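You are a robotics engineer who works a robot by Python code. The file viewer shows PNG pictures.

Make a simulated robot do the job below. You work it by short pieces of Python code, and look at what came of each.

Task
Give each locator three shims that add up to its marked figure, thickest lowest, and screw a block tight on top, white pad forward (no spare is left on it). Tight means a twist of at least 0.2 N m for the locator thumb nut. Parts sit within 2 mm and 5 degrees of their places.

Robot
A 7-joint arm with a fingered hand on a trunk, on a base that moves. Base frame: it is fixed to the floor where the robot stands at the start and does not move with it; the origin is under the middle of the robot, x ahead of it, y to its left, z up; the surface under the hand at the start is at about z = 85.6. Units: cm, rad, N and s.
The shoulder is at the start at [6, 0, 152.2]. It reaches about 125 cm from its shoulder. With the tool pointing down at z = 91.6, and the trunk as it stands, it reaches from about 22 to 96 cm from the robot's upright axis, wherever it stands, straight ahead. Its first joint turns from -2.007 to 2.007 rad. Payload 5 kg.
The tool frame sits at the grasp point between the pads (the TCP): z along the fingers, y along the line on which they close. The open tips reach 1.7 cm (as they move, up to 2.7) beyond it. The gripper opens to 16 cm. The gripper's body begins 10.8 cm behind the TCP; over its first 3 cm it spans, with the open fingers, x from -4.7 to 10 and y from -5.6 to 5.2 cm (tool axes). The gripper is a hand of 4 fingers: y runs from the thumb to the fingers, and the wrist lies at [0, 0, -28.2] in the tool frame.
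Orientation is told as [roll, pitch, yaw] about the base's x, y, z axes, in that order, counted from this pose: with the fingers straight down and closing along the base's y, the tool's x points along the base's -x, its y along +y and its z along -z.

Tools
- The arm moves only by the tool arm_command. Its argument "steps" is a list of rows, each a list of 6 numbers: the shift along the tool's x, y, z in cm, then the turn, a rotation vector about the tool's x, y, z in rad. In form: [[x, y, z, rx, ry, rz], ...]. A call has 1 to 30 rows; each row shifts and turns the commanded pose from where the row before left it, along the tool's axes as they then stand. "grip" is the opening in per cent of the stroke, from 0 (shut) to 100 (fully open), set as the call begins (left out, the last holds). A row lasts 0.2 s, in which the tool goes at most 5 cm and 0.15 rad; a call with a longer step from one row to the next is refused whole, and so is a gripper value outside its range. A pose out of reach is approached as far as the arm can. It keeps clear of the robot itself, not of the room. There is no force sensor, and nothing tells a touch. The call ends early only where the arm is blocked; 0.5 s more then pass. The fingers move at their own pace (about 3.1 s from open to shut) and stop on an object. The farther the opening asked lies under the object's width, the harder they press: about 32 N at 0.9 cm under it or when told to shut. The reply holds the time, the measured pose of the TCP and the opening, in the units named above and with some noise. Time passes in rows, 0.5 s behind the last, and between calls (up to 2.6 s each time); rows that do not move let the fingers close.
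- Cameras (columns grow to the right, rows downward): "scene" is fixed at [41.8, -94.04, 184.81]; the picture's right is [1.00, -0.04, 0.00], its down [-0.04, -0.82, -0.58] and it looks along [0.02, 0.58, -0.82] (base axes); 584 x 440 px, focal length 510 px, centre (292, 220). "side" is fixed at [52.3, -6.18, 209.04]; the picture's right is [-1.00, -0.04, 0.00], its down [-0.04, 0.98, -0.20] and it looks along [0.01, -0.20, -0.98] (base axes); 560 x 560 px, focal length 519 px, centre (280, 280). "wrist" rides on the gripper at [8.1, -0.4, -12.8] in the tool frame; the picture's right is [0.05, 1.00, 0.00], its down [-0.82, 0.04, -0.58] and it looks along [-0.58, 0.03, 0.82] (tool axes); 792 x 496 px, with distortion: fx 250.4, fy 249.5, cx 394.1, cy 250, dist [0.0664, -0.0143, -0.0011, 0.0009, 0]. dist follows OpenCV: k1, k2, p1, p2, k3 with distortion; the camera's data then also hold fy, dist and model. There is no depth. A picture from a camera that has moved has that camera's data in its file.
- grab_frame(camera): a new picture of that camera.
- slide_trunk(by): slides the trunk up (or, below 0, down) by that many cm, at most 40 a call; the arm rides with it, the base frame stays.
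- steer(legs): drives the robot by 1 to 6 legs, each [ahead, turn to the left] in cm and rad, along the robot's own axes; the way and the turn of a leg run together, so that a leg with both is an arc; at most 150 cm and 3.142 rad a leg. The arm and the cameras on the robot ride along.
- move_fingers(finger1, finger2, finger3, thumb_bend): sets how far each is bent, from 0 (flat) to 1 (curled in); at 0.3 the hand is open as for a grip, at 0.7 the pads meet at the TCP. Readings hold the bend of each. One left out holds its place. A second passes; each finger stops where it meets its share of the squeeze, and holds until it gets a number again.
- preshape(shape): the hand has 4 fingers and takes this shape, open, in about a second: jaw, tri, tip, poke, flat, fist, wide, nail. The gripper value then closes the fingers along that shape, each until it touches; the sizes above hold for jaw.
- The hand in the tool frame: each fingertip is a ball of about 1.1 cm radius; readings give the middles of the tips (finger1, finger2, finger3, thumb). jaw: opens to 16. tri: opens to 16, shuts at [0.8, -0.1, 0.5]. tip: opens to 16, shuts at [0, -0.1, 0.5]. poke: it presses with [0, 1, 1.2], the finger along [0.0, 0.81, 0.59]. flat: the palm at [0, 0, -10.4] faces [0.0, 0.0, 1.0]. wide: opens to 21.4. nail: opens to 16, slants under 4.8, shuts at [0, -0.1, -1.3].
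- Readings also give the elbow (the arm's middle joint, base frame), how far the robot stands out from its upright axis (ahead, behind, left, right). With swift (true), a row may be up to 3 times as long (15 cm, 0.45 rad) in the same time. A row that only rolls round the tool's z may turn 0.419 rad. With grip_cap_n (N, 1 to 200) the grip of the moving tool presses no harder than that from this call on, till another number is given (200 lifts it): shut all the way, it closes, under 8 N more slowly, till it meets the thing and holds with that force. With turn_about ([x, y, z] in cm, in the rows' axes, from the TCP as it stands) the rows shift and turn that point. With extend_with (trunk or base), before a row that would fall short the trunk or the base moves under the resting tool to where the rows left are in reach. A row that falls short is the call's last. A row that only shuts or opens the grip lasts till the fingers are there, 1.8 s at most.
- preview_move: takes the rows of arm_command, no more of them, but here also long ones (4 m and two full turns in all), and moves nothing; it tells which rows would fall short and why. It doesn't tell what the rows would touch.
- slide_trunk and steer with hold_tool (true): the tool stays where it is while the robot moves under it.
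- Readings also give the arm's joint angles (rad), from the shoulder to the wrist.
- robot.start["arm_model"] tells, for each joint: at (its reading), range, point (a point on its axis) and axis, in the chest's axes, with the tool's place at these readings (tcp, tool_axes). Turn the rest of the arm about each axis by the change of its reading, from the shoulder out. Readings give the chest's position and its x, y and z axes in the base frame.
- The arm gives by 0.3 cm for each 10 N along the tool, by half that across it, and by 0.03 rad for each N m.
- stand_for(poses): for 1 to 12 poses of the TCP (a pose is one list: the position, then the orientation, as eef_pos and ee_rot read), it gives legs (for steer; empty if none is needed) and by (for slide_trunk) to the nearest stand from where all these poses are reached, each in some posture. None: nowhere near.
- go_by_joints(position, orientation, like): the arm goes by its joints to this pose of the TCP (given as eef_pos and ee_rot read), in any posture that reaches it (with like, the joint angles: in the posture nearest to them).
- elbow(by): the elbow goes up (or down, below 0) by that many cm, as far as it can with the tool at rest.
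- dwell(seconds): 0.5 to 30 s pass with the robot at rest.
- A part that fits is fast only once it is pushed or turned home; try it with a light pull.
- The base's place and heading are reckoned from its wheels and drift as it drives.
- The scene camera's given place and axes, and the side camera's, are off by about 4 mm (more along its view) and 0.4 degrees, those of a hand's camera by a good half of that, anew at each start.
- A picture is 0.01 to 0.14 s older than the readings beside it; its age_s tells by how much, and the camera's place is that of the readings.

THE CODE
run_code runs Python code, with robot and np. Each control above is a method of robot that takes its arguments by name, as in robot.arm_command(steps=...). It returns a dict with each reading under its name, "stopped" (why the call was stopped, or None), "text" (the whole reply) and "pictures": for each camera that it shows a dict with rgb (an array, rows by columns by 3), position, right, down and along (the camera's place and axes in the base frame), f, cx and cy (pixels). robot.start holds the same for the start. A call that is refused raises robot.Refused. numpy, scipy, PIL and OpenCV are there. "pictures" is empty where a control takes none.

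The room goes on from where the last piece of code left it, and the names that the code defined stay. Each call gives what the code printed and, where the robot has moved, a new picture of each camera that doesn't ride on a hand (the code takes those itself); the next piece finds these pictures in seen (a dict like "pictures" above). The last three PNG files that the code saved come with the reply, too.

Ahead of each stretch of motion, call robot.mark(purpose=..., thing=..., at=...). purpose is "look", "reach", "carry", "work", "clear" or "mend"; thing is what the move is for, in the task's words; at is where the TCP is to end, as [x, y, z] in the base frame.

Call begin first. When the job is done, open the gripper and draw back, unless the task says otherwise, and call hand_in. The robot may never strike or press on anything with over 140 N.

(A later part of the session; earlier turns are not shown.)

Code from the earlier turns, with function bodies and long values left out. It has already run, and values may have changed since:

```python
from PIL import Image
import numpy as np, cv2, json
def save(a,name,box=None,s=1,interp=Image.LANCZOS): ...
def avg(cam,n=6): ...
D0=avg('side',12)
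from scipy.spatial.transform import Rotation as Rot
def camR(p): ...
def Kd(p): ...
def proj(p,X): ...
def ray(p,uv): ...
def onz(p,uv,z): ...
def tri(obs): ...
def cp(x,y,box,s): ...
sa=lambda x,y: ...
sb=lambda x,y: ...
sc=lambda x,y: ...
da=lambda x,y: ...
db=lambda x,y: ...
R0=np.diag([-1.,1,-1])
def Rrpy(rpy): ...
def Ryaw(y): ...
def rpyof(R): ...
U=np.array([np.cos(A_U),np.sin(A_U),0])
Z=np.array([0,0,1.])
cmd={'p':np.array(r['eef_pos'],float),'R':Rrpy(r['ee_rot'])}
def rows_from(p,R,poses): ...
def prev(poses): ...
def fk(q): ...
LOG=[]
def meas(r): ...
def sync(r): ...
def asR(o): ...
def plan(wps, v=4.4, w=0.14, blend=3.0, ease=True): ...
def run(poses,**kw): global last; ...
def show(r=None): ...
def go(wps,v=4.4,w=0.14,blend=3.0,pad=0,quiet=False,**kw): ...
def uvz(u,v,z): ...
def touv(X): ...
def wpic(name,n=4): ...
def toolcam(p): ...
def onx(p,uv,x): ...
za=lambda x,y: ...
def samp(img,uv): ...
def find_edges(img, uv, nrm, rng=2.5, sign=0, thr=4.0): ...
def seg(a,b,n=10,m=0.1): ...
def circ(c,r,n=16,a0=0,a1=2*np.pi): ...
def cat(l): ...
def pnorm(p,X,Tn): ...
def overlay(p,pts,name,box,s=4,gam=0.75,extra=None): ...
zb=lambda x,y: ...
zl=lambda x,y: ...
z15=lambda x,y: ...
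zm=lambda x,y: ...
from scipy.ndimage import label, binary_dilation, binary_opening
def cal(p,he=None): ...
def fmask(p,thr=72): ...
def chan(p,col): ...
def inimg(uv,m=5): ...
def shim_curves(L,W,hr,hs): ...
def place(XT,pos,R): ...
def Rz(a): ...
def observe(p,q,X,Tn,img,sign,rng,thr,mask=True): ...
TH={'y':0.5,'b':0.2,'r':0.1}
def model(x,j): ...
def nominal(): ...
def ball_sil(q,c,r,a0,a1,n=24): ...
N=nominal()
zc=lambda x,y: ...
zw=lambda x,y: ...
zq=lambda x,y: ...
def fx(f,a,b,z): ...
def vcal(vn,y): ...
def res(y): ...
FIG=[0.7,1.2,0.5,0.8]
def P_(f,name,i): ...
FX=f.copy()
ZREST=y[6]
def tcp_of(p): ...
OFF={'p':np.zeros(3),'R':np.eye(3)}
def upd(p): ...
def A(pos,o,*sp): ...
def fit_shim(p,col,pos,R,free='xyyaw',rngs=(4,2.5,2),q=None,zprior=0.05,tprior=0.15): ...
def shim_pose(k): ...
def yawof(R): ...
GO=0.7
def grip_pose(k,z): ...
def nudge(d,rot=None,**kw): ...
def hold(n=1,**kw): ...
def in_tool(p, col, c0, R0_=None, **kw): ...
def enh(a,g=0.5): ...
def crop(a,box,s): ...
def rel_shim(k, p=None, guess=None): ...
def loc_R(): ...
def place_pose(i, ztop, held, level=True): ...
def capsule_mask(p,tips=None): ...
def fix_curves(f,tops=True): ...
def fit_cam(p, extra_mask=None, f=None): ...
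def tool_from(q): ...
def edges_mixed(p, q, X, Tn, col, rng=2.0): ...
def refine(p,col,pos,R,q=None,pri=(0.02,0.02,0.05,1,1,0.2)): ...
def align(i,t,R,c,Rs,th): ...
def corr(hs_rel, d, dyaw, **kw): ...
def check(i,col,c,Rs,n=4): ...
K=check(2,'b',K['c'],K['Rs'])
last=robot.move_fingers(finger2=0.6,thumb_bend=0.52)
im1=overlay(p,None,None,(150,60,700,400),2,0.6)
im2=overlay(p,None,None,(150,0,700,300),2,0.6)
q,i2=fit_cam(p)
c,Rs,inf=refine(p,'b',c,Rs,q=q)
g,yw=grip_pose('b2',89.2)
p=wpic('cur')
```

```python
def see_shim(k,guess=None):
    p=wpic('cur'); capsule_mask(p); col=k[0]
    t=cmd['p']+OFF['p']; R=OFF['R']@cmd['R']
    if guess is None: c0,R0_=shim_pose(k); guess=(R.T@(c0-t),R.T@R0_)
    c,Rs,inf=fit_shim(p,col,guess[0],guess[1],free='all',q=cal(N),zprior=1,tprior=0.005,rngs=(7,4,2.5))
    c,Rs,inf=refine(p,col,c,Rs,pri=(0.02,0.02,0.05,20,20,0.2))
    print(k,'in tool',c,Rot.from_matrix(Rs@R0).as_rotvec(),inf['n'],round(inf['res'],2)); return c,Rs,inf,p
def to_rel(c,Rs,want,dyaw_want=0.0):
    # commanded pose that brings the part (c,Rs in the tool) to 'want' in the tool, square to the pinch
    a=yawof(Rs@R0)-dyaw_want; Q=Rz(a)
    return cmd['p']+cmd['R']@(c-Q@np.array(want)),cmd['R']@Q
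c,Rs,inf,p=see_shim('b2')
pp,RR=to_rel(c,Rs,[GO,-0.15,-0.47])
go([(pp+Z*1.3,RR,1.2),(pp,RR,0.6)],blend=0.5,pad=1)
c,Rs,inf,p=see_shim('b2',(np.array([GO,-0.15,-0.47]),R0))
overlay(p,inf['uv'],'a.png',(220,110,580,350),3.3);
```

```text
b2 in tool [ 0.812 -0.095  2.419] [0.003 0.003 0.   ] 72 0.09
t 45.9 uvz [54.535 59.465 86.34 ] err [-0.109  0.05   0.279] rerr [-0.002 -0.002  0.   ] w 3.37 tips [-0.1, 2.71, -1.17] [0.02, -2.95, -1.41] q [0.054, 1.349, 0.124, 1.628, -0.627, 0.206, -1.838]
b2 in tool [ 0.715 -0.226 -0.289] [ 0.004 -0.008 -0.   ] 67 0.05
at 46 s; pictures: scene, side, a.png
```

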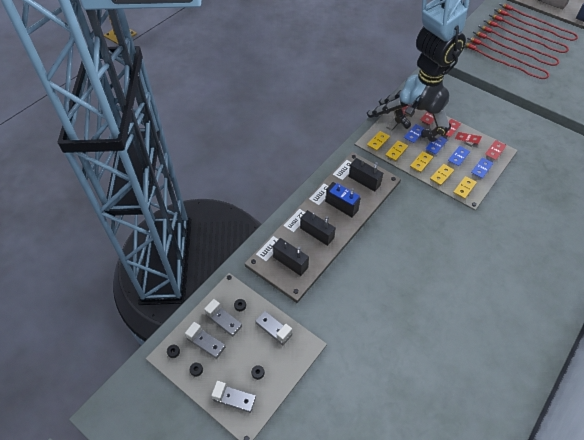

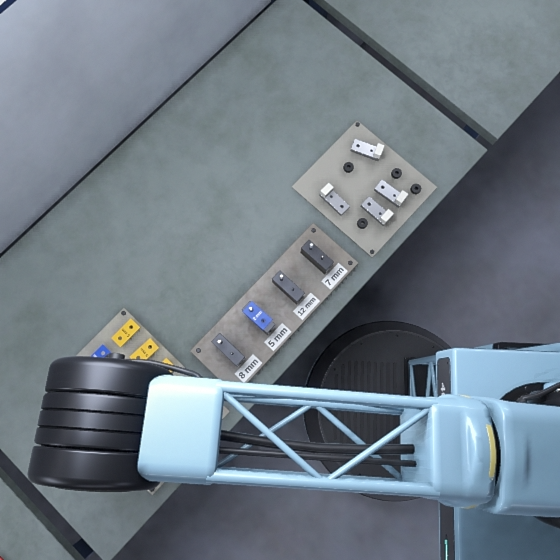

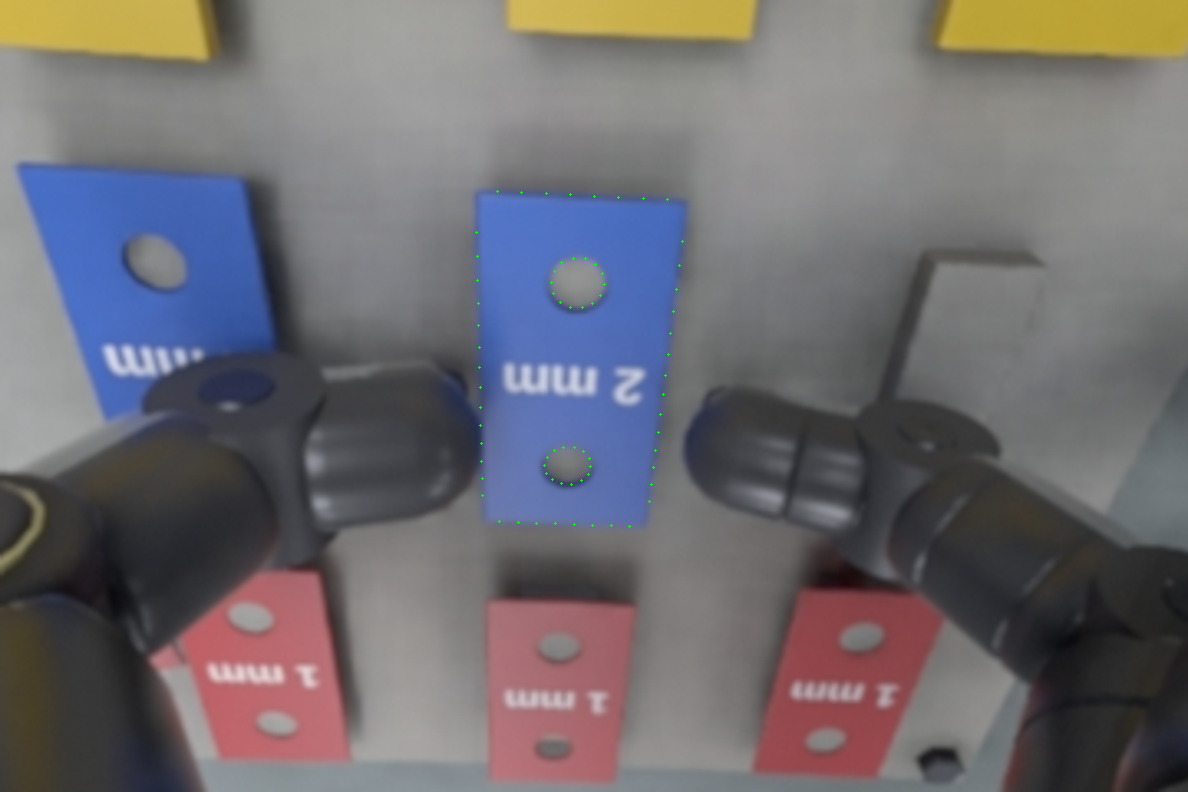

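```python
pp,RR=to_rel(c,Rs,[c[0],-0.17,-0.47]); go([(pp,cmd['R'])],pad=1)
c,Rs,inf,p=see_shim('b2',(c,Rs))
assert -0.62<c[2]<-0.36
hold(2,grip=0,grip_cap_n=12); print(last['bend'])
def held(col,c,Rs,rngs=(5,2.5)):
    p=wpic('cur'); capsule_mask(p); c,Rs,inf=in_tool(p,col,c,Rs,rngs=rngs); c,Rs,inf=refine(p,col,c,Rs)
    print('held',c,Rot.from_matrix(Rs@R0).as_rotvec(),inf['n'],round(inf['res'],2)); return c,Rs,inf,p
c,Rs,inf,p=held('b',c,Rs)
robot.mark(purpose='carry',thing='2 mm shim',at=[*uvz(21.7,59.1,92.5).round(1)])
nudge(Z*2.0,v=0.8); print(last['bend'])
c,Rs,inf,p=held('b',c,Rs)
overlay(p,inf['uv'],'a.png',(220,110,580,350),3.3);
```

```text
t 46.5 uvz [54.427 59.57  86.13 ] err [-0.14  -0.064  0.25 ] rerr [-0.002 -0.002  0.   ] w 3.37 tips [-0.1, 2.71, -1.17] [0.02, -2.95, -1.41] q [0.056, 1.353, 0.124, 1.625, -0.628, 0.204, -1.84]
b2 in tool [ 0.606 -0.105 -0.502] [ 0.003 -0.006 -0.003] 69 0.06
t 48.0 uvz [54.442 59.557 86.18 ] err [-0.14  -0.044  0.3  ] rerr [-0.003 -0.003  0.   ] w 2.3 tips [0.07, 2.05, -1.16] [-0.04, -2.48, -1.4] q [0.054, 1.351, 0.122, 1.627, -0.627, 0.204, -1.838]
[0.1, 0.7, 0.07, 0.54]
held [ 0.61  -0.149 -0.441] [ 0.006 -0.009 -0.003] 57 0.06
t 49.1 uvz [54.6   59.541 88.06 ] err [-0.05   0.086  0.18 ] rerr [-0.002 -0.004  0.   ] w 2.27 tips [0.07, 2.05, -1.16] [-0.04, -2.48, -1.4] q [0.059, 1.316, 0.129, 1.656, -0.628, 0.211, -1.838]
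[0.11, 0.7, 0.12, 0.54]
held [ 0.584 -0.171 -0.442] [-0.01   0.007 -0.005] 57 0.09
at 49 s; pictures: scene, side, a.png
```

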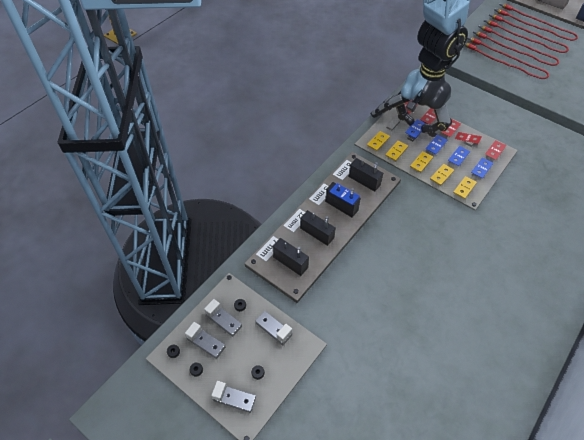

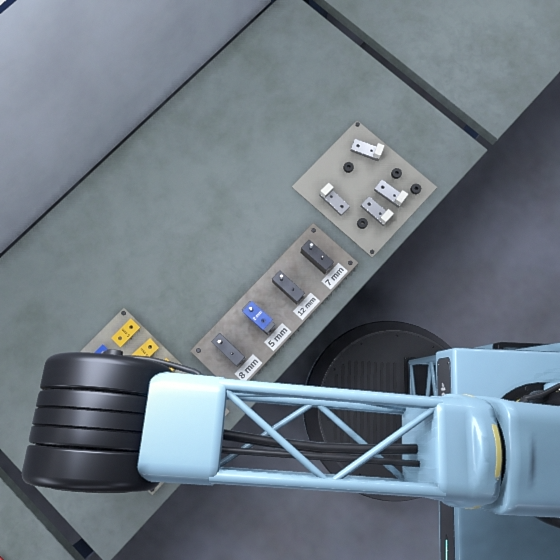

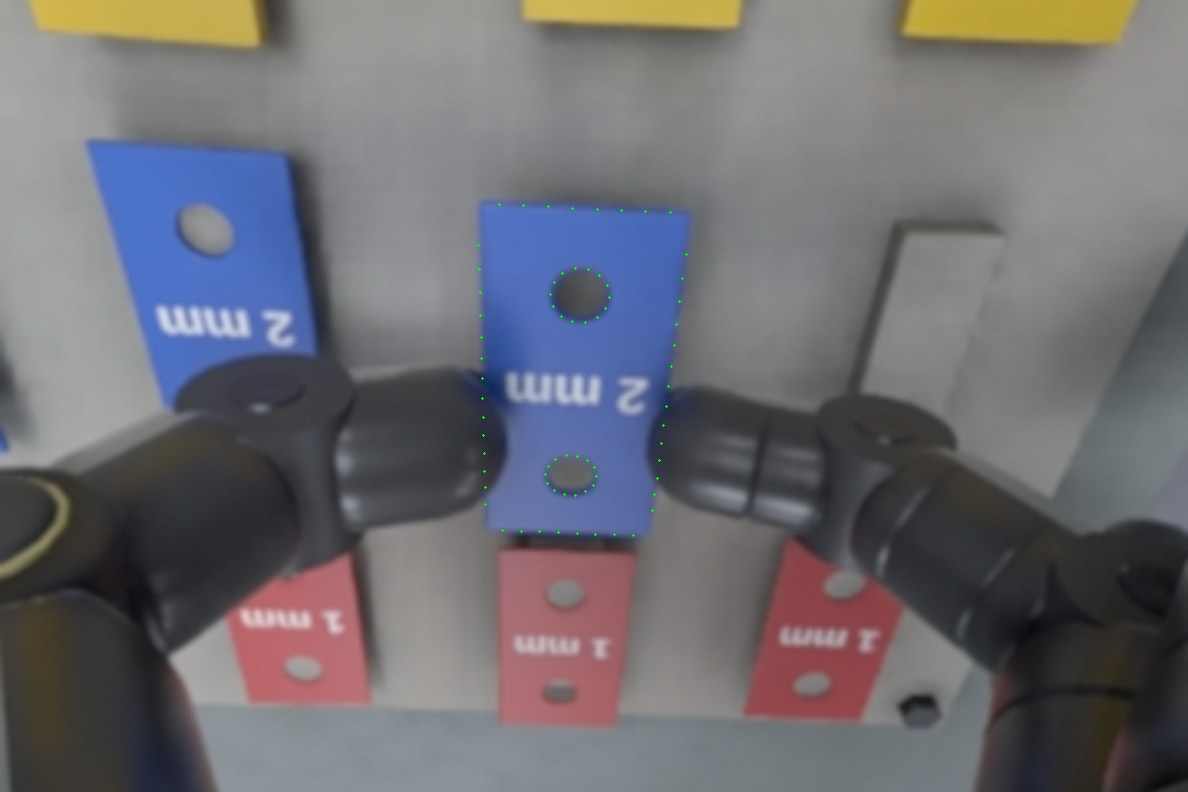

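```python
nudge(Z*1.2,v=0.5,grip=12.2,grip_cap_n=200); print(last['bend'],last['fingertips'])
c,Rs,inf,p=held('b',c,Rs)
overlay(p,inf['uv'],'a.png',(220,110,780,400),2);
```

```text
t 50.2 uvz [54.552 59.516 89.34 ] err [-0.1    0.066  0.26 ] rerr [-0.003 -0.003  0.   ] w 2.14 tips [-0.05, 2.06, -1.17] [0.0, -2.41, -1.51] q [0.065, 1.292, 0.134, 1.676, -0.63, 0.218, -1.838]
[0.13, 0.71, 0.12, 0.54] [[2.98, 11.26, -0.45], [-0.05, 2.06, -1.17], [-3.05, 11.13, -0.42], [0.0, -2.41, -1.51]]
held [ 0.584 -0.1   -0.416] [ 0.033 -0.001 -0.006] 58 0.1
at 50 s; pictures: scene, side, a.png
```

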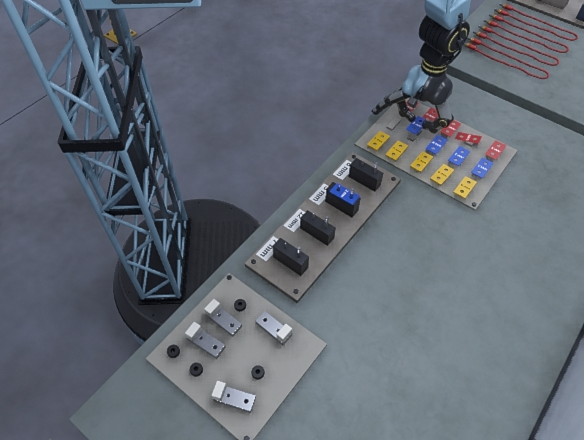

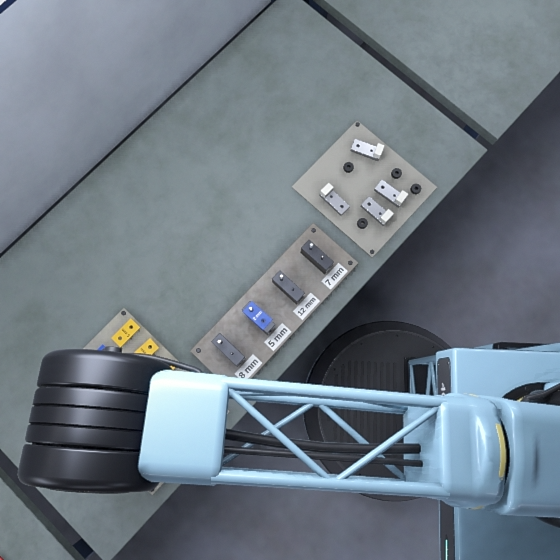

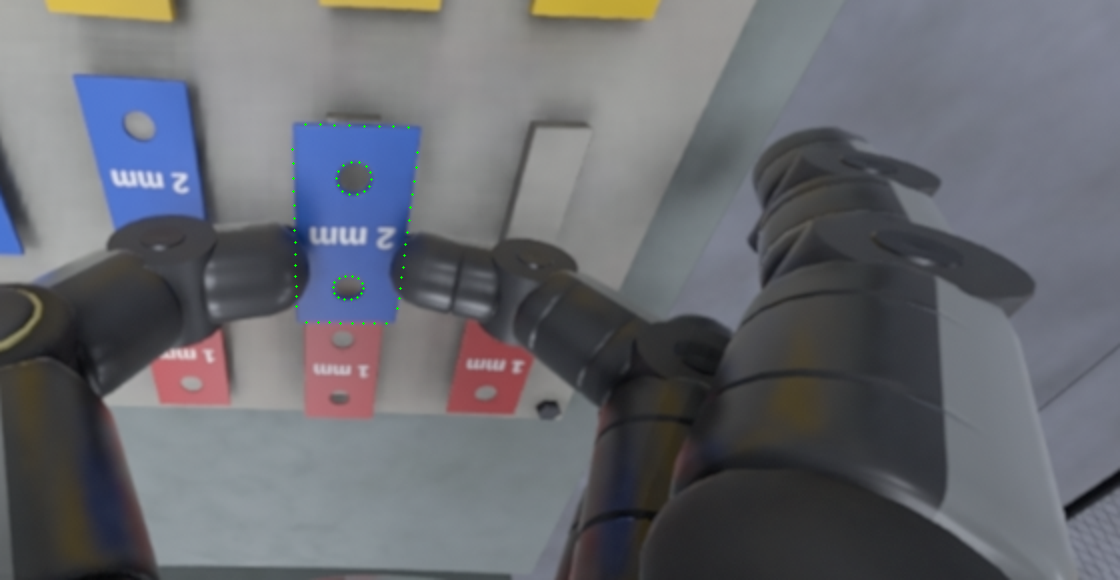

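```python
def Rx(a): return Rot.from_rotvec([a,0,0]).as_matrix()
OFFL=dict(p=uvz(-0.03,-0.14,0.19),R=Rot.from_rotvec([-0.005,-0.003,0.001]).as_matrix())
OFFS=dict(p=uvz(-0.1,-0.08,0.27),R=Rot.from_rotvec([-0.002,-0.003,0]).as_matrix())
def place_pose(i,zbot,c,Rs,th,roll=0.0,pitch=0.0):
    Rt=Ryaw(0.)@Rot.from_rotvec([-roll,pitch,0]).as_matrix(); Rt=Rz(yawof(loc_R())-yawof(Rt@Rs))@Rt
    return fx(FX,10*i,0,zbot)-Rt@(c+Rs@np.array([1.8,0,-th])),Rt
def carry(i,col,c,Rs,roll=0.06,zc=97.5,gap=0.4):
    OFF.update(OFFL); pp,Rt=place_pose(i,94.97+gap,c,Rs,TH[col],roll)
    s=touv(cmd['p']); e=touv(pp); y0=yawof(cmd['R']@R0)
    w1=uvz(max(s[0]-5,41),s[1]+(e[1]-s[1])*0.15,zc+pp[2]-(94.97+gap))
    go([A(w1,y0-0.3),A(np.r_[pp[:2],w1[2]]+U*1.0,Rt),A(pp,Rt,1.0)],v=4.0,blend=4,pad=1)
    return check(i,col,c,Rs)
def thread(K,i,col,zb,v=0.3,gain=0.9):
    d=K['ds']*gain; d[2]=0; Q=Rz(K['dy']); h=K['hs']-K['t']; p1=cmd['p']+d+h-Q@h; R1=Q@cmd['R']
    dz=zb-K['hs'][2]; n=max(1,int(np.ceil(abs(dz)/v)))
    ps=([(p1,R1)] if np.linalg.norm(d)>0.05 else [])+[(p1+Z*dz*(j+1)/n,R1) for j in range(n)]
    run(ps+[ps[-1]]); show(); return check(i,col,K['c'],K['Rs'])
K=carry(2,'b',c,Rs)
K=thread(K,2,'b',94.55,v=0.25)
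overlay(K['p'],K['inf']['uv'],'a.png',(150,60,700,400),2.2,0.6); print(last['fingertips'])
```

```text
t 53.5 uvz [21.602 58.972 95.08 ] err [-0.113  0.047  0.112] rerr [ 0.006 -0.004 -0.003] w 1.88 tips [-0.05, 2.06, -1.17] [-0.02, -2.19, -1.33] q [0.59, 1.133, 0.047, 2.143, -0.182, -0.14, -1.241]
held [-0.461 -0.181  1.982] [ 0.035 -0.013 -0.041] 9 0.04 | cam 124 0.09 off [-0.067 -0.182  0.145] [ 0.003 -0.003 -0.002]
stud hole z 92.94 off [-0.083 -0.994]  pin hole z 92.90 off [ 0.029 -0.995]
t 55.5 uvz [21.406 58.062 96.8  ] err [-0.159  0.019  0.22 ] rerr [ 0.007 -0.003 -0.002] w 1.88 tips [-0.05, 2.06, -1.17] [-0.02, -2.19, -1.33] q [0.588, 1.096, 0.045, 2.183, -0.201, -0.141, -1.251]
held [-1.884 -0.315  4.674] [-0.004 -0.042 -0.007] 19 0.04 | cam 128 0.09 off [-0.062 -0.131  0.224] [ 0.004 -0.002 -0.002]
stud hole z 91.97 off [-0.026 -1.56 ]  pin hole z 91.84 off [ 0.069 -1.563]
[[3.03, 12.44, -1.47], [-0.05, 2.06, -1.17], [-2.96, 12.15, -1.24], [-0.02, -2.19, -1.33]]
at 56 s; pictures: scene, side, a.png
```

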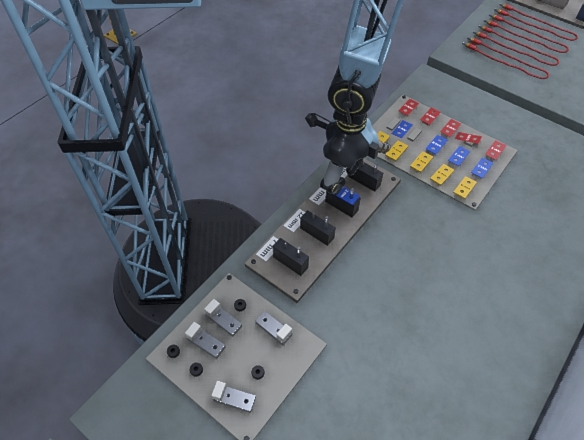

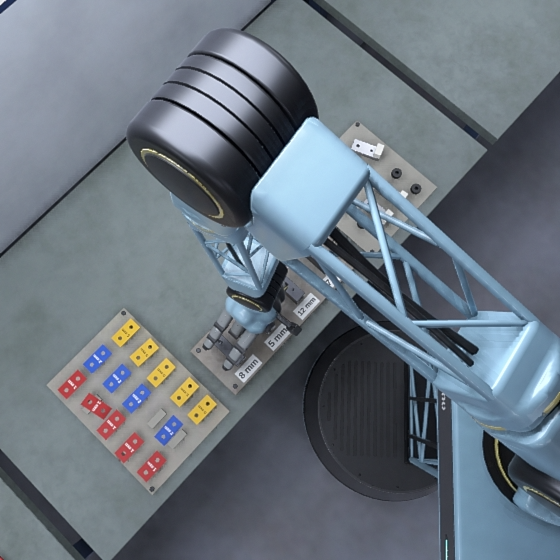

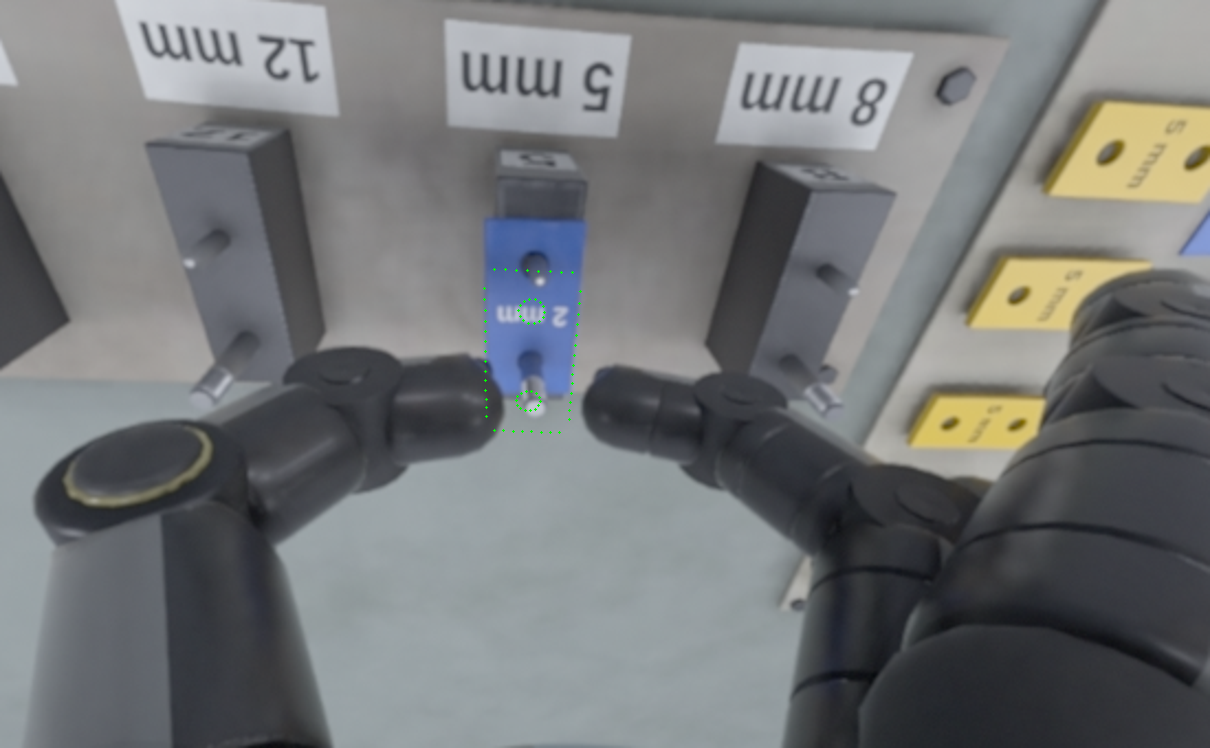

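```python
S=avg('scene',8); D=avg('side',8)
Image.fromarray(np.hstack([crop(S['rgb'],(365,90,445,160),8),crop(D['rgb'],(135,395,205,465),8)])).save('a.png')
for L in LOG[-6:]: print(L['t'],L['shape'],L['width'],L['bend'],L['fingertips'])
```

```text
46.5 nail 3.37 [0.0, 0.67, 0.01, 0.52] [[2.97, 12.48, -1.51], [-0.1, 2.71, -1.17], [-3.08, 12.36, -1.37], [0.02, -2.95, -1.41]]
48.0 nail 2.3 [0.1, 0.7, 0.07, 0.54] [[2.99, 11.53, -0.73], [0.07, 2.05, -1.16], [-3.06, 11.73, -0.85], [-0.04, -2.48, -1.4]]
49.1 nail 2.27 [0.11, 0.7, 0.12, 0.54] [[2.99, 11.42, -0.53], [0.07, 2.05, -1.16], [-3.05, 11.13, -0.42], [-0.04, -2.48, -1.4]]
50.2 nail 2.14 [0.13, 0.71, 0.12, 0.54] [[2.98, 11.26, -0.45], [-0.05, 2.06, -1.17], [-3.05, 11.13, -0.42], [0.0, -2.41, -1.51]]
53.5 nail 1.88 [0.02, 0.71, 0.03, 0.56] [[3.03, 12.44, -1.47], [-0.05, 2.06, -1.17], [-2.96, 12.15, -1.24], [-0.02, -2.19, -1.33]]
55.5 nail 1.88 [0.02, 0.71, 0.03, 0.56] [[3.03, 12.44, -1.47], [-0.05, 2.06, -1.17], [-2.96, 12.15, -1.24], [-0.02, -2.19, -1.33]]
at 56 s; pictures: a.png
```

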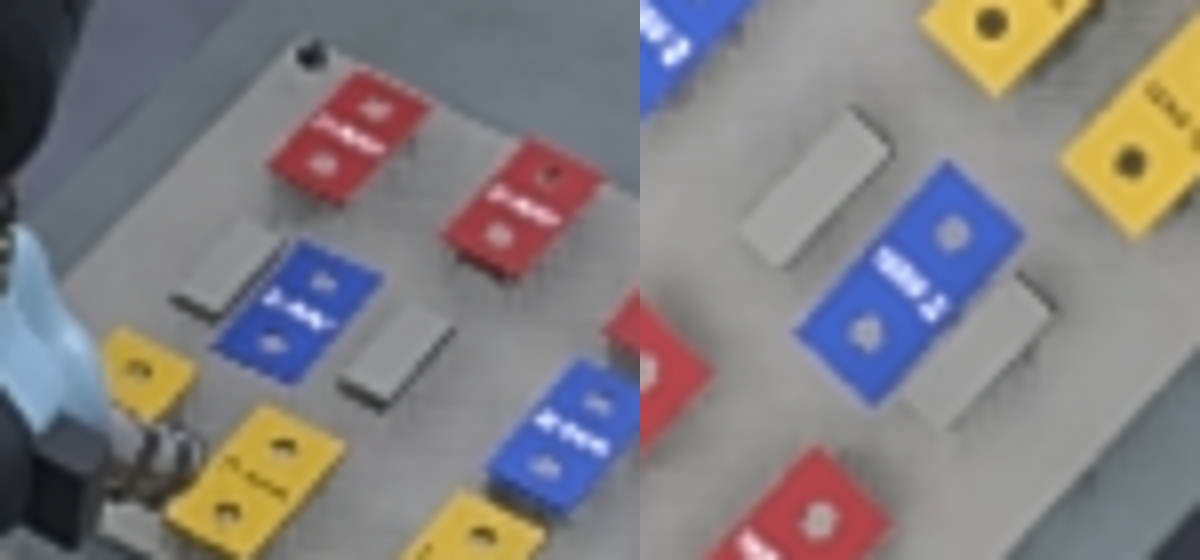

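```python
D['tips']=None
h=touv(onz(D,[cp(954,232,(135-80,395),8),cp(865,331,(135-80,395),8)],85.8)); h0=touv(onz(D0,[da(660,613),da(603,672)],86.55))
print('fallen shim moved',h.mean(0)-h0.mean(0),np.degrees(np.arctan2(h[1,1]-h[0,1],h[1,0]-h[0,0])))
WANT={'b':-0.47,'r':-0.40}
def fetch(k,zh=1.0,grip=21,zc=97.8):
    OFF.update(OFFS); g,yw=grip_pose(k,ZREST+TH[k[0]]+zh+(1.8 if k[0]=='y' else 0)); s=touv(cmd['p']); e=touv(g)
    w=[A(uvz(s[0]+0.3,s[1],zc+0.5),cmd['R'],2.5)] if s[2]<96 else []
    w+=[A(uvz(41,s[1]+(e[1]-s[1])*0.6,zc),yw-0.5),A(g+Z*3.5-U*0.7,yw),A(g,yw,1.6)]
    go(w,blend=3,grip=grip,grip_cap_n=200,pad=1); return see_shim(k)
def seat_nails(k,c,Rs,go_=GO,y=-0.15):
    zt=WANT[k[0]]
    pp,RR=to_rel(c,Rs,[go_,y,zt-0.06]); go([(pp+Z*0.8,RR,0.8),(pp,RR,0.5)],blend=0.3,pad=1)
    c,Rs,inf,p=see_shim(k,(np.array([go_,y,zt]),R0))
    if c[2]>zt+0.09:
        pp,RR=to_rel(c,Rs,[c[0],y,zt]); go([(pp,cmd['R'])],pad=1); c,Rs,inf,p=see_shim(k,(c,Rs))
    return c,Rs,inf,p
g,yw=grip_pose('b3',86.1)
robot.mark(purpose='reach',thing='2 mm shim',at=[*g.round(1)])
c,Rs,inf,p=fetch('b3'); assert inf['n']>50 and abs(c[1])<0.5
c,Rs,inf,p=seat_nails('b3',c,Rs)
overlay(p,inf['uv'],'a.png',(150,60,700,400),2.2);
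```

```text
fallen shim moved [ 0.036 -3.835 -0.75 ] -1.1932617572740987
t 58.9 uvz [54.632 66.106 87.47 ] err [-0.166 -0.001  0.181] rerr [ 0.005  0.003 -0.005] w 3.05 tips [-0.05, 2.71, -1.17] [-0.01, -2.89, -1.41] q [0.195, 1.377, 0.232, 1.497, -0.689, 0.356, -1.913]
b3 in tool [ 0.849 -0.169  0.765] [-0.004 -0.    -0.003] 69 0.08
t 59.9 uvz [54.453 66.127 86.35 ] err [-0.177 -0.029  0.356] rerr [0.003 0.002 0.001] w 3.05 tips [-0.05, 2.71, -1.17] [-0.01, -2.89, -1.41] q [0.195, 1.4, 0.23, 1.48, -0.696, 0.349, -1.92]
b3 in tool [ 0.652 -0.118 -0.378] [-0.002 -0.005  0.003] 68 0.07
t 60.5 uvz [54.531 66.218 86.15 ] err [-0.034 -0.049  0.247] rerr [0.003 0.002 0.   ] w 3.05 tips [-0.05, 2.71, -1.17] [-0.01, -2.89, -1.41] q [0.194, 1.401, 0.229, 1.48, -0.698, 0.346, -1.918]
b3 in tool [ 0.577 -0.156 -0.506] [ 0.006 -0.009  0.002] 68 0.06
at 60 s; pictures: scene, side, a.png
```

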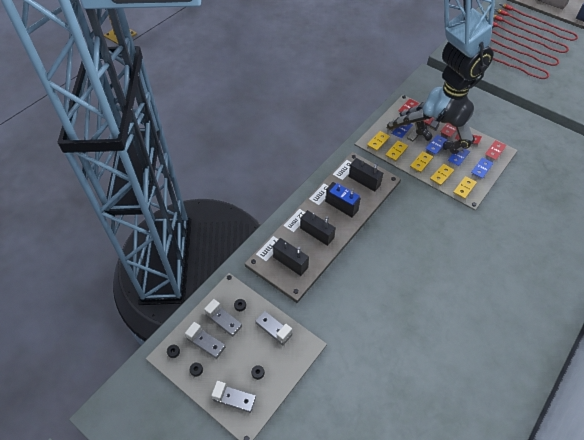

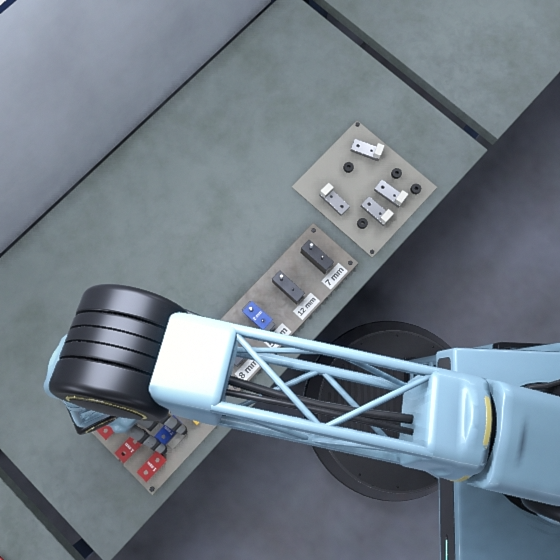

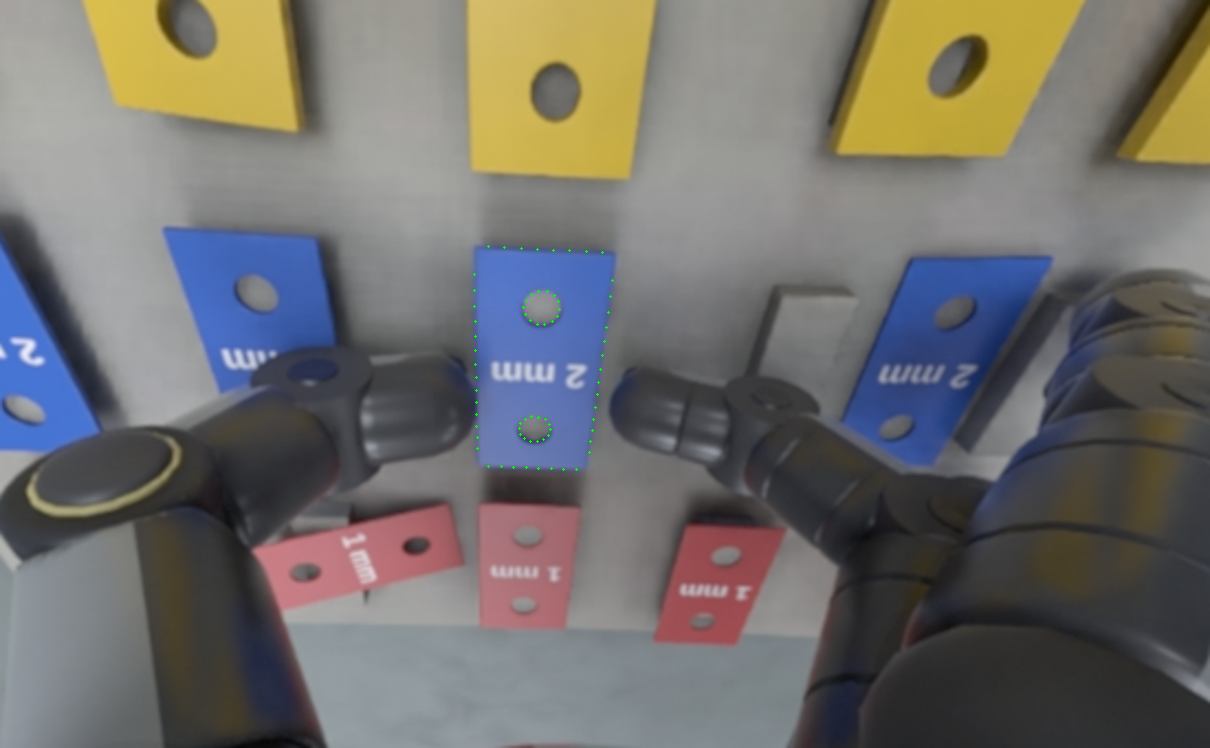

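```python
def pinch_lift(k,i,c,Rs,cap=5):
    col=k[0]; hold(2,grip=0,grip_cap_n=cap)
    robot.mark(purpose='carry',thing={'b':'2','r':'1','y':'5'}[col]+' mm shim',at=[*fx(FX,10*i,-1.1,92.6).round(1)])
    nudge(Z*2.4,v=0.8); print(last['bend'])
    c2,Rs2,inf,p=held(col,c,Rs)
    return c2,Rs2,inf,p,(inf['n']>=45 and np.linalg.norm(c2-c)<0.45 and inf['res']<0.25)
def good(K,c): return K['inf']['n']>=40 and np.linalg.norm(K['c']-c)<0.35 and K['inf']['res']<0.25
c,Rs,inf,p,ok=pinch_lift('b3',2,c,Rs)
if ok:
    K=carry(2,'b',c,Rs,roll=0.07); p=K['p']; inf=K['inf']; print(good(K,c))
overlay(p,inf['uv'],'a.png',(150,60,700,400),2.2,0.6); print(last['fingertips'])
```

```text
t 61.8 uvz [54.508 65.975 86.27 ] err [-0.234  0.091  0.367] rerr [0.008 0.008 0.004] w 2.32 tips [0.01, 2.06, -1.14] [-0.06, -2.47, -1.34] q [0.201, 1.401, 0.237, 1.477, -0.696, 0.358, -1.927]
t 63.2 uvz [54.688 66.11  88.39 ] err [-0.014  0.141  0.087] rerr [0.004 0.002 0.   ] w 2.24 tips [0.01, 2.06, -1.14] [-0.01, -2.37, -1.41] q [0.201, 1.358, 0.236, 1.517, -0.696, 0.356, -1.916]
[0.22, 0.7, 0.2, 0.55]
held [ 0.624 -0.1   -0.523] [-0.015  0.015 -0.008] 57 0.08
t 66.5 uvz [21.532 59.044 94.96 ] err [-0.135 -0.023  0.07 ] rerr [ 0.003  0.001 -0.002] w 2.22 tips [0.01, 2.06, -1.14] [-0.01, -2.37, -1.41] q [0.597, 1.138, 0.047, 2.138, -0.227, -0.141, -1.201]
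held [ 0.564 -0.102 -0.323] [ 0.008 -0.015 -0.004] 42 0.08 | cam 122 0.11 off [-0.196 -0.1    0.109] [ 0.002  0.001 -0.002]
stud hole z 95.13 off [ 0.176 -0.106]  pin hole z 95.11 off [ 0.139 -0.106]
True
[[2.89, 10.07, 0.03], [0.01, 2.06, -1.14], [-2.96, 10.29, 0.16], [-0.01, -2.37, -1.41]]
at 67 s; pictures: scene, side, a.png
```

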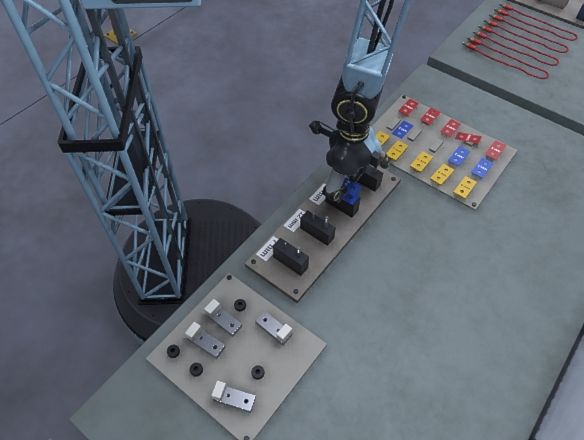

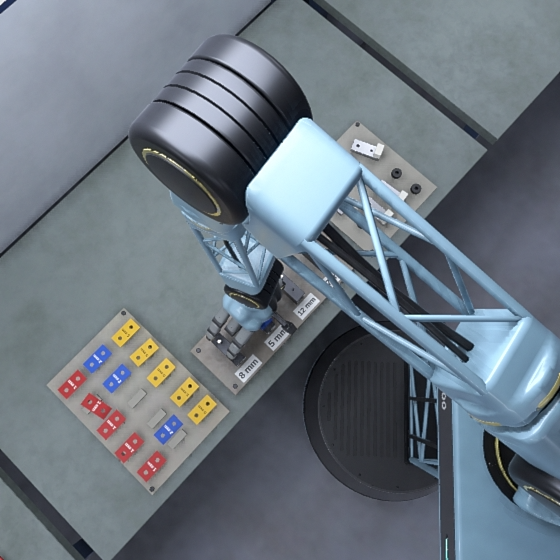

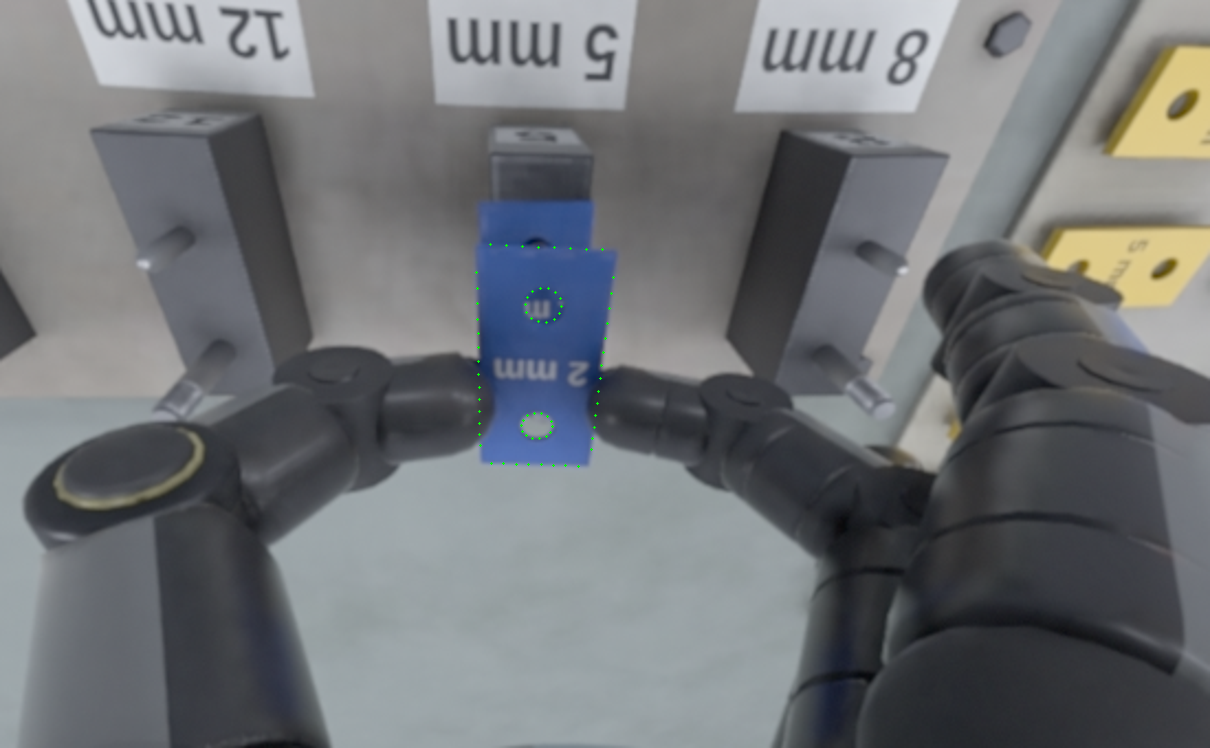

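```python
c=K['c']
K=thread(K,2,'b',94.5,v=0.25); print(good(K,c))
overlay(K['p'],K['inf']['uv'],'a.png',(300,120,500,300),5,0.6); print(last['fingertips'])
```

```text
t 67.7 uvz [21.914 58.969 94.48 ] err [0.016 0.126 0.222] rerr [ 0.001 -0.    -0.001] w 2.24 tips [0.01, 2.06, -1.14] [-0.01, -2.37, -1.41] q [0.599, 1.148, 0.054, 2.133, -0.162, -0.147, -1.253]
held [ 0.676 -0.15  -0.582] [-0.011  0.027 -0.015] 42 0.16 | cam 119 0.1 off [-0.084 -0.129  0.202] [ 0.002  0.001 -0.001]
stud hole z 94.78 off [-0.063  0.138]  pin hole z 94.90 off [-0.078  0.136]
True
[[2.89, 10.07, 0.03], [0.01, 2.06, -1.14], [-2.96, 10.29, 0.16], [-0.01, -2.37, -1.41]]
at 68 s; pictures: scene, side, a.png
```

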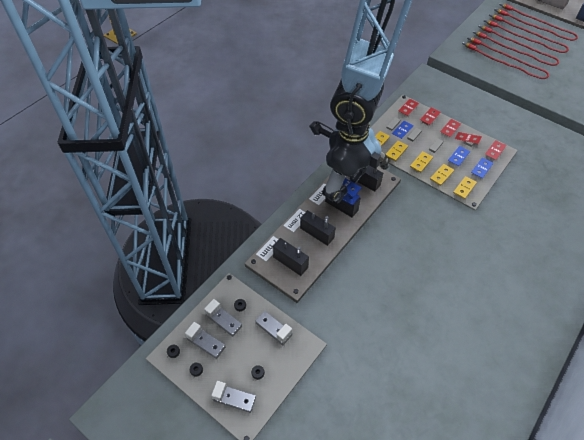

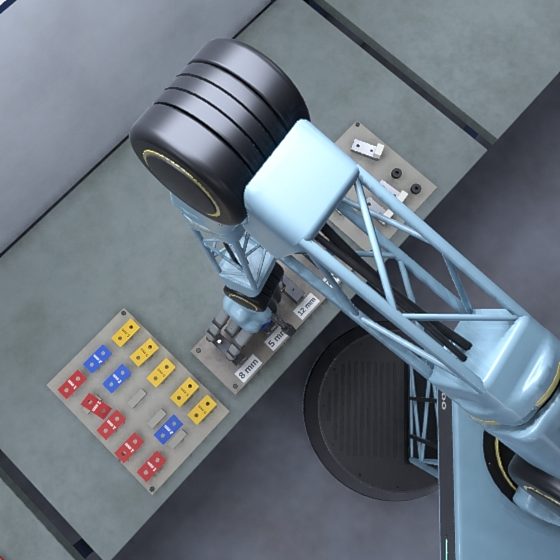

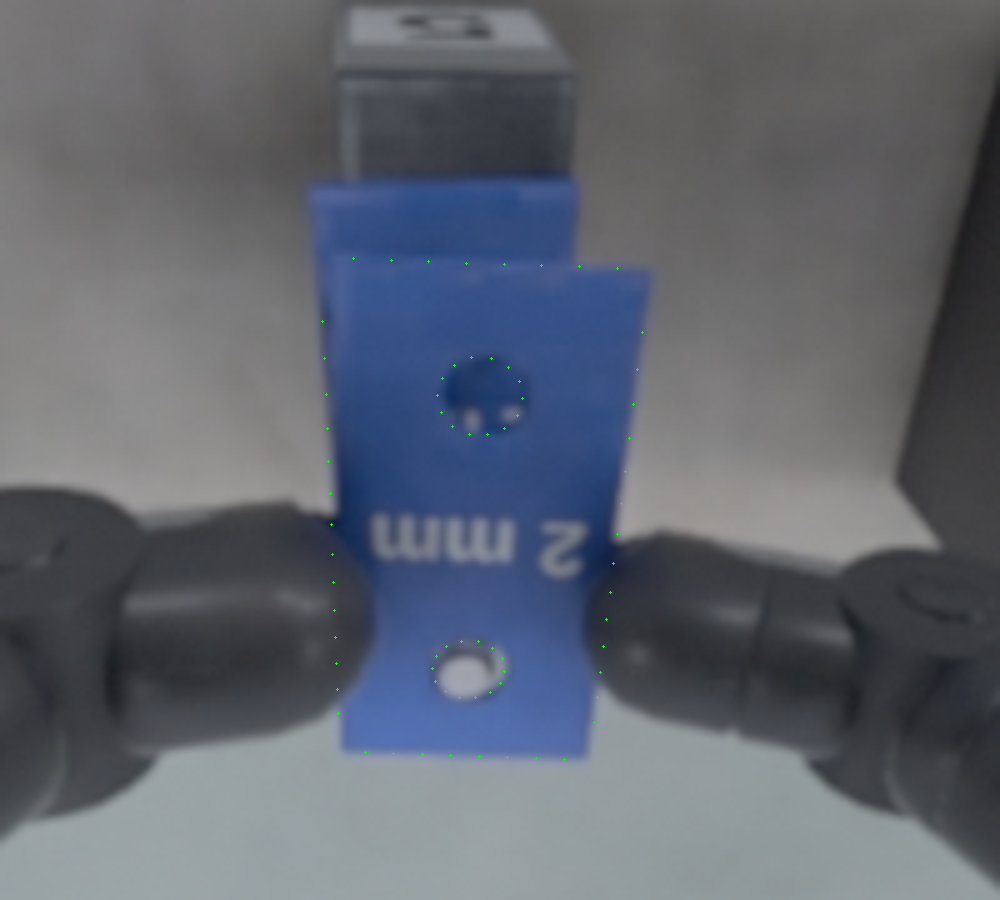

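```python
def text_shift(pa,pb,c):
    uv=proj(cal(N),np.array(c))[0]; x0,y0=int(uv[0])-20,int(uv[1])-8
    a=pa['rgb'][y0:y0+17,x0:x0+41].mean(2).astype(np.float32); b=pb['rgb'][y0-6:y0+23,x0-6:x0+47].mean(2).astype(np.float32)
    s=cv2.matchTemplate(cv2.resize(b,None,fx=8,fy=8,interpolation=cv2.INTER_CUBIC),cv2.resize(a,None,fx=8,fy=8,interpolation=cv2.INTER_CUBIC),cv2.TM_CCOEFF_NORMED)
    j,i=np.unravel_index(s.argmax(),s.shape); return np.array([i/8-6,j/8-6]),float(s.max())
def recheck(K0,i,col):
    p=wpic('cur'); capsule_mask(p); q,i2=fit_cam(p); t,R=tool_from(q); sh,cc=text_shift(K0['p'],p,K0['c'])
    print('text moved px',sh,round(cc,2),'| cam',i2['n'],round(i2['res'],2),'off',touv(t-cmd['p']))
    hs,ds,dy=align(i,t,R,K0['c'],K0['Rs'],TH[col]); K=dict(K0); K.update(p=p,q=q,t=t,R=R,hs=hs,ds=ds,dy=dy,ok=(np.abs(sh).max()<2.5 and cc>0.8)); return K
def slide(K,i,col,zb,v=0.3,gain=0.8,**kw):
    d=K['ds']*gain; d[2]=0; Q=Rz(K['dy']*gain); h=K['hs']-K['t']; p1=cmd['p']+d+h-Q@h; R1=Q@cmd['R']
    dz=zb-K['hs'][2]; n=max(1,int(np.ceil(abs(dz)/v)))
    ps=([(p1,R1)] if np.linalg.norm(d)>0.06 else [])+[(p1+Z*dz*(j+1)/n,R1) for j in range(n)]
    run(ps+[ps[-1]],**kw); show(); return recheck(K,i,col)
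def room(K,i):
    # how far the hand may sink before an idle finger meets the next locator
    if i==3: return 9
    best=9
    for dz in np.arange(0,4,0.05):
        for k in(0,2):
            tip=np.array(last['fingertips'][k]); pts=K['t']-Z*dz+(tip+np.linspace(0,4,9)[:,None]*np.array([0,-0.62,-0.78]))@K['R'].T
            for b,zt,r in((-3.6,93.03,0.3),(0,94.6,0.38)):
                a=fx(FX,10*(i+1),b,zt); d=pts-a; d[:,2]=np.clip(d[:,2],0,None)
                if np.linalg.norm(d,axis=1).min()<1.12+r: return dz
            Y=touv(pts[0]-fx(FX,10*(i+1),0,TOP[i+1])); e=np.array([max(abs(Y[0])-1.6,0),max(Y[1]-1.7,-6.2-Y[1],0),max(Y[2],0)])
            if np.linalg.norm(e)<1.15: return dz
    return best
TOP=[FX[3]-x for x in FIG]; TOP[2]+=0.2
K0=dict(K); K0['c']=c; K0['Rs']=Rot.from_rotvec([0.008,-0.015,-0.004]).as_matrix()@R0
K=recheck(K0,2,'b'); print('room',room(K,2))
K=slide(K,2,'b',93.8,v=0.2,grip_cap_n=12); print(last['bend'],'room',room(K,2))
overlay(K['p'],None,'a.png',(150,60,700,400),2.2,0.6);
```

```text
text moved px [0. 0.] 1.0 | cam 119 0.1 off [-0.084 -0.129  0.201]
stud hole z 94.59 off [-0.097  0.018]  pin hole z 94.57 off [-0.163  0.017]
room 0.8500000000000001
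t 68.9 uvz [21.724 58.868 93.71 ] err [-0.158  0.102  0.244] rerr [ 0.002 -0.001 -0.002] w 2.17 tips [0.01, 2.06, -1.14] [-0.01, -2.37, -1.41] q [0.599, 1.166, 0.054, 2.124, -0.159, -0.154, -1.246]
text moved px [ 1.5   -0.125] 0.98 | cam 118 0.1 off [-0.065 -0.167  0.238]
stud hole z 93.84 off [-0.039  0.041]  pin hole z 93.81 off [-0.156  0.039]
[0.13, 0.7, 0.13, 0.55] room 1.6
at 69 s; pictures: scene, side, a.png
```

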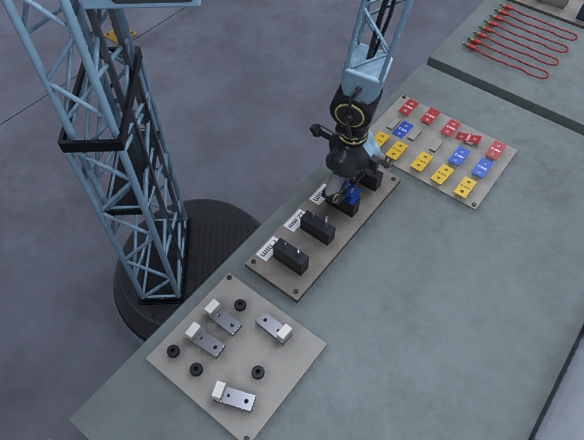

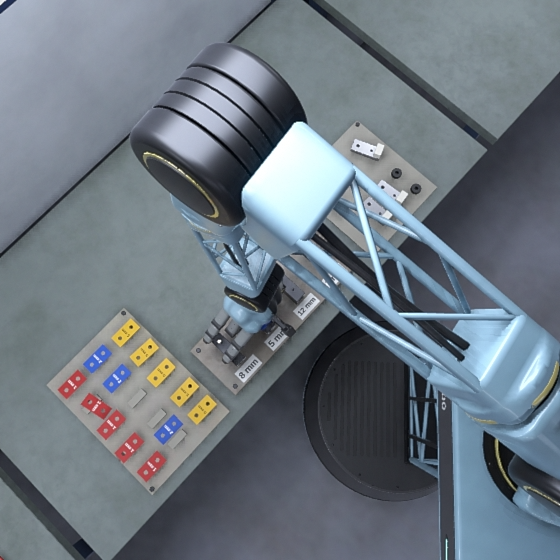

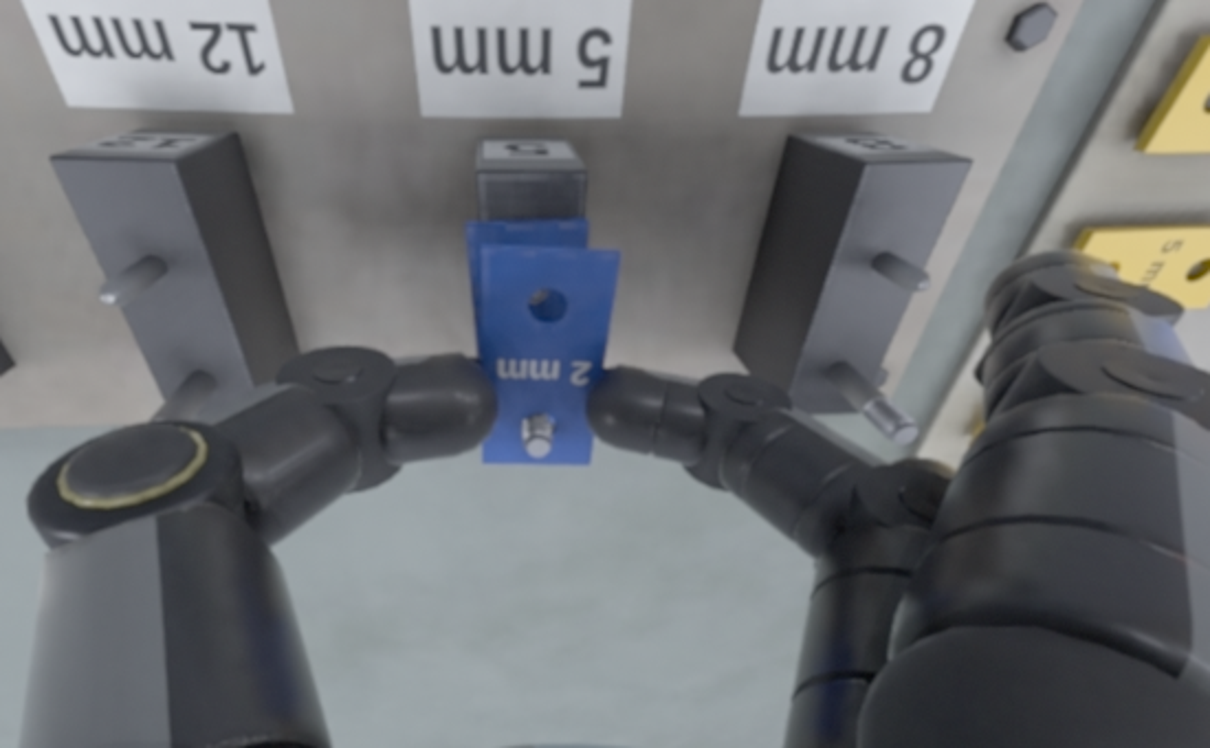

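```python
def align(i,t,R,c,Rs,th):
    hs=t+R@(c+Rs@np.array([1.8,0,-th])); hp=t+R@(c+Rs@np.array([-1.8,0,-th]))
    ds=fx(FX,10*i,0,hs[2])-hs; dp=fx(FX,10*i,-3.6,hp[2])-hp
    print('stud hole z %.2f off'%hs[2],touv(ds)[:2],' pin hole z %.2f off'%hp[2],touv(dp)[:2])
    return hs,ds,-(dp-ds)@U/3.6
STACK=[[],[],['b'],[]]
def check(i,col,c,Rs,n=4):
    p=wpic('cur',n); capsule_mask(p); q,i2=fit_cam(p); t,R=tool_from(q); pri=(0.02,0.02,1.0,3,3,0.2)
    if col in STACK[i]:
        m=np.zeros((496,792),np.uint8); pl=proj(q,np.array([fx(FX,10*i+a,b,TOP[i]) for a,b in((-1.65,1.4),(1.65,1.4),(1.65,-5.05),(-1.65,-5.05))]))
        cv2.fillPoly(m,[np.round(pl).astype(np.int32)],1); p['fm']=p['fm']|binary_dilation(m>0,iterations=2); pri=(0.02,0.02,3.0,10,10,0.2)
    if (np.abs(c[2])<5): 
        m=np.zeros((496,792),np.uint8); s0=fx(FX,10*i,0,94.97); hz=(t+R@c)[2]
        if hz<95.2:
            a,b=proj(q,np.array([np.r_[s0[:2],min(hz,94.9)],s0])); cv2.line(m,tuple(a.astype(int)),tuple(b.astype(int)),1,19); p['fm']=p['fm']|(m>0)
    for _ in range(2): c,Rs,inf=refine(p,col,c,Rs,pri=pri)
    print('held',c,Rot.from_matrix(Rs@R0).as_rotvec(),inf['n'],round(inf['res'],2),'| cam',i2['n'],round(i2['res'],2),'off',touv(t-cmd['p']),Rot.from_matrix(R@cmd['R'].T).as_rotvec())
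    hs,ds,dy=align(i,t,R,c,Rs,TH[col]); return dict(p=p,c=c,Rs=Rs,inf=inf,q=q,t=t,R=R,hs=hs,ds=ds,dy=dy)
K=check(2,'b',K['c']+[0,0.08,0],K['Rs']); print(K['dy'])
overlay(K['p'],K['inf']['uv'],'a.png',(340,150,450,280),8,0.6,extra=np.vstack([K['inf']['e'],proj(K['q'],fx(FX,*P_(FX,'pin',2)))]));
```

```text
held [ 0.573 -0.033 -0.323] [ 0.04  -0.01   0.008] 14 0.07 | cam 118 0.1 off [-0.066 -0.167  0.238] [ 0.002  0.001 -0.   ]
stud hole z 93.83 off [-0.082  0.049]  pin hole z 93.82 off [-0.239  0.045]
0.04365078706220992
at 69 s; pictures: a.png
```

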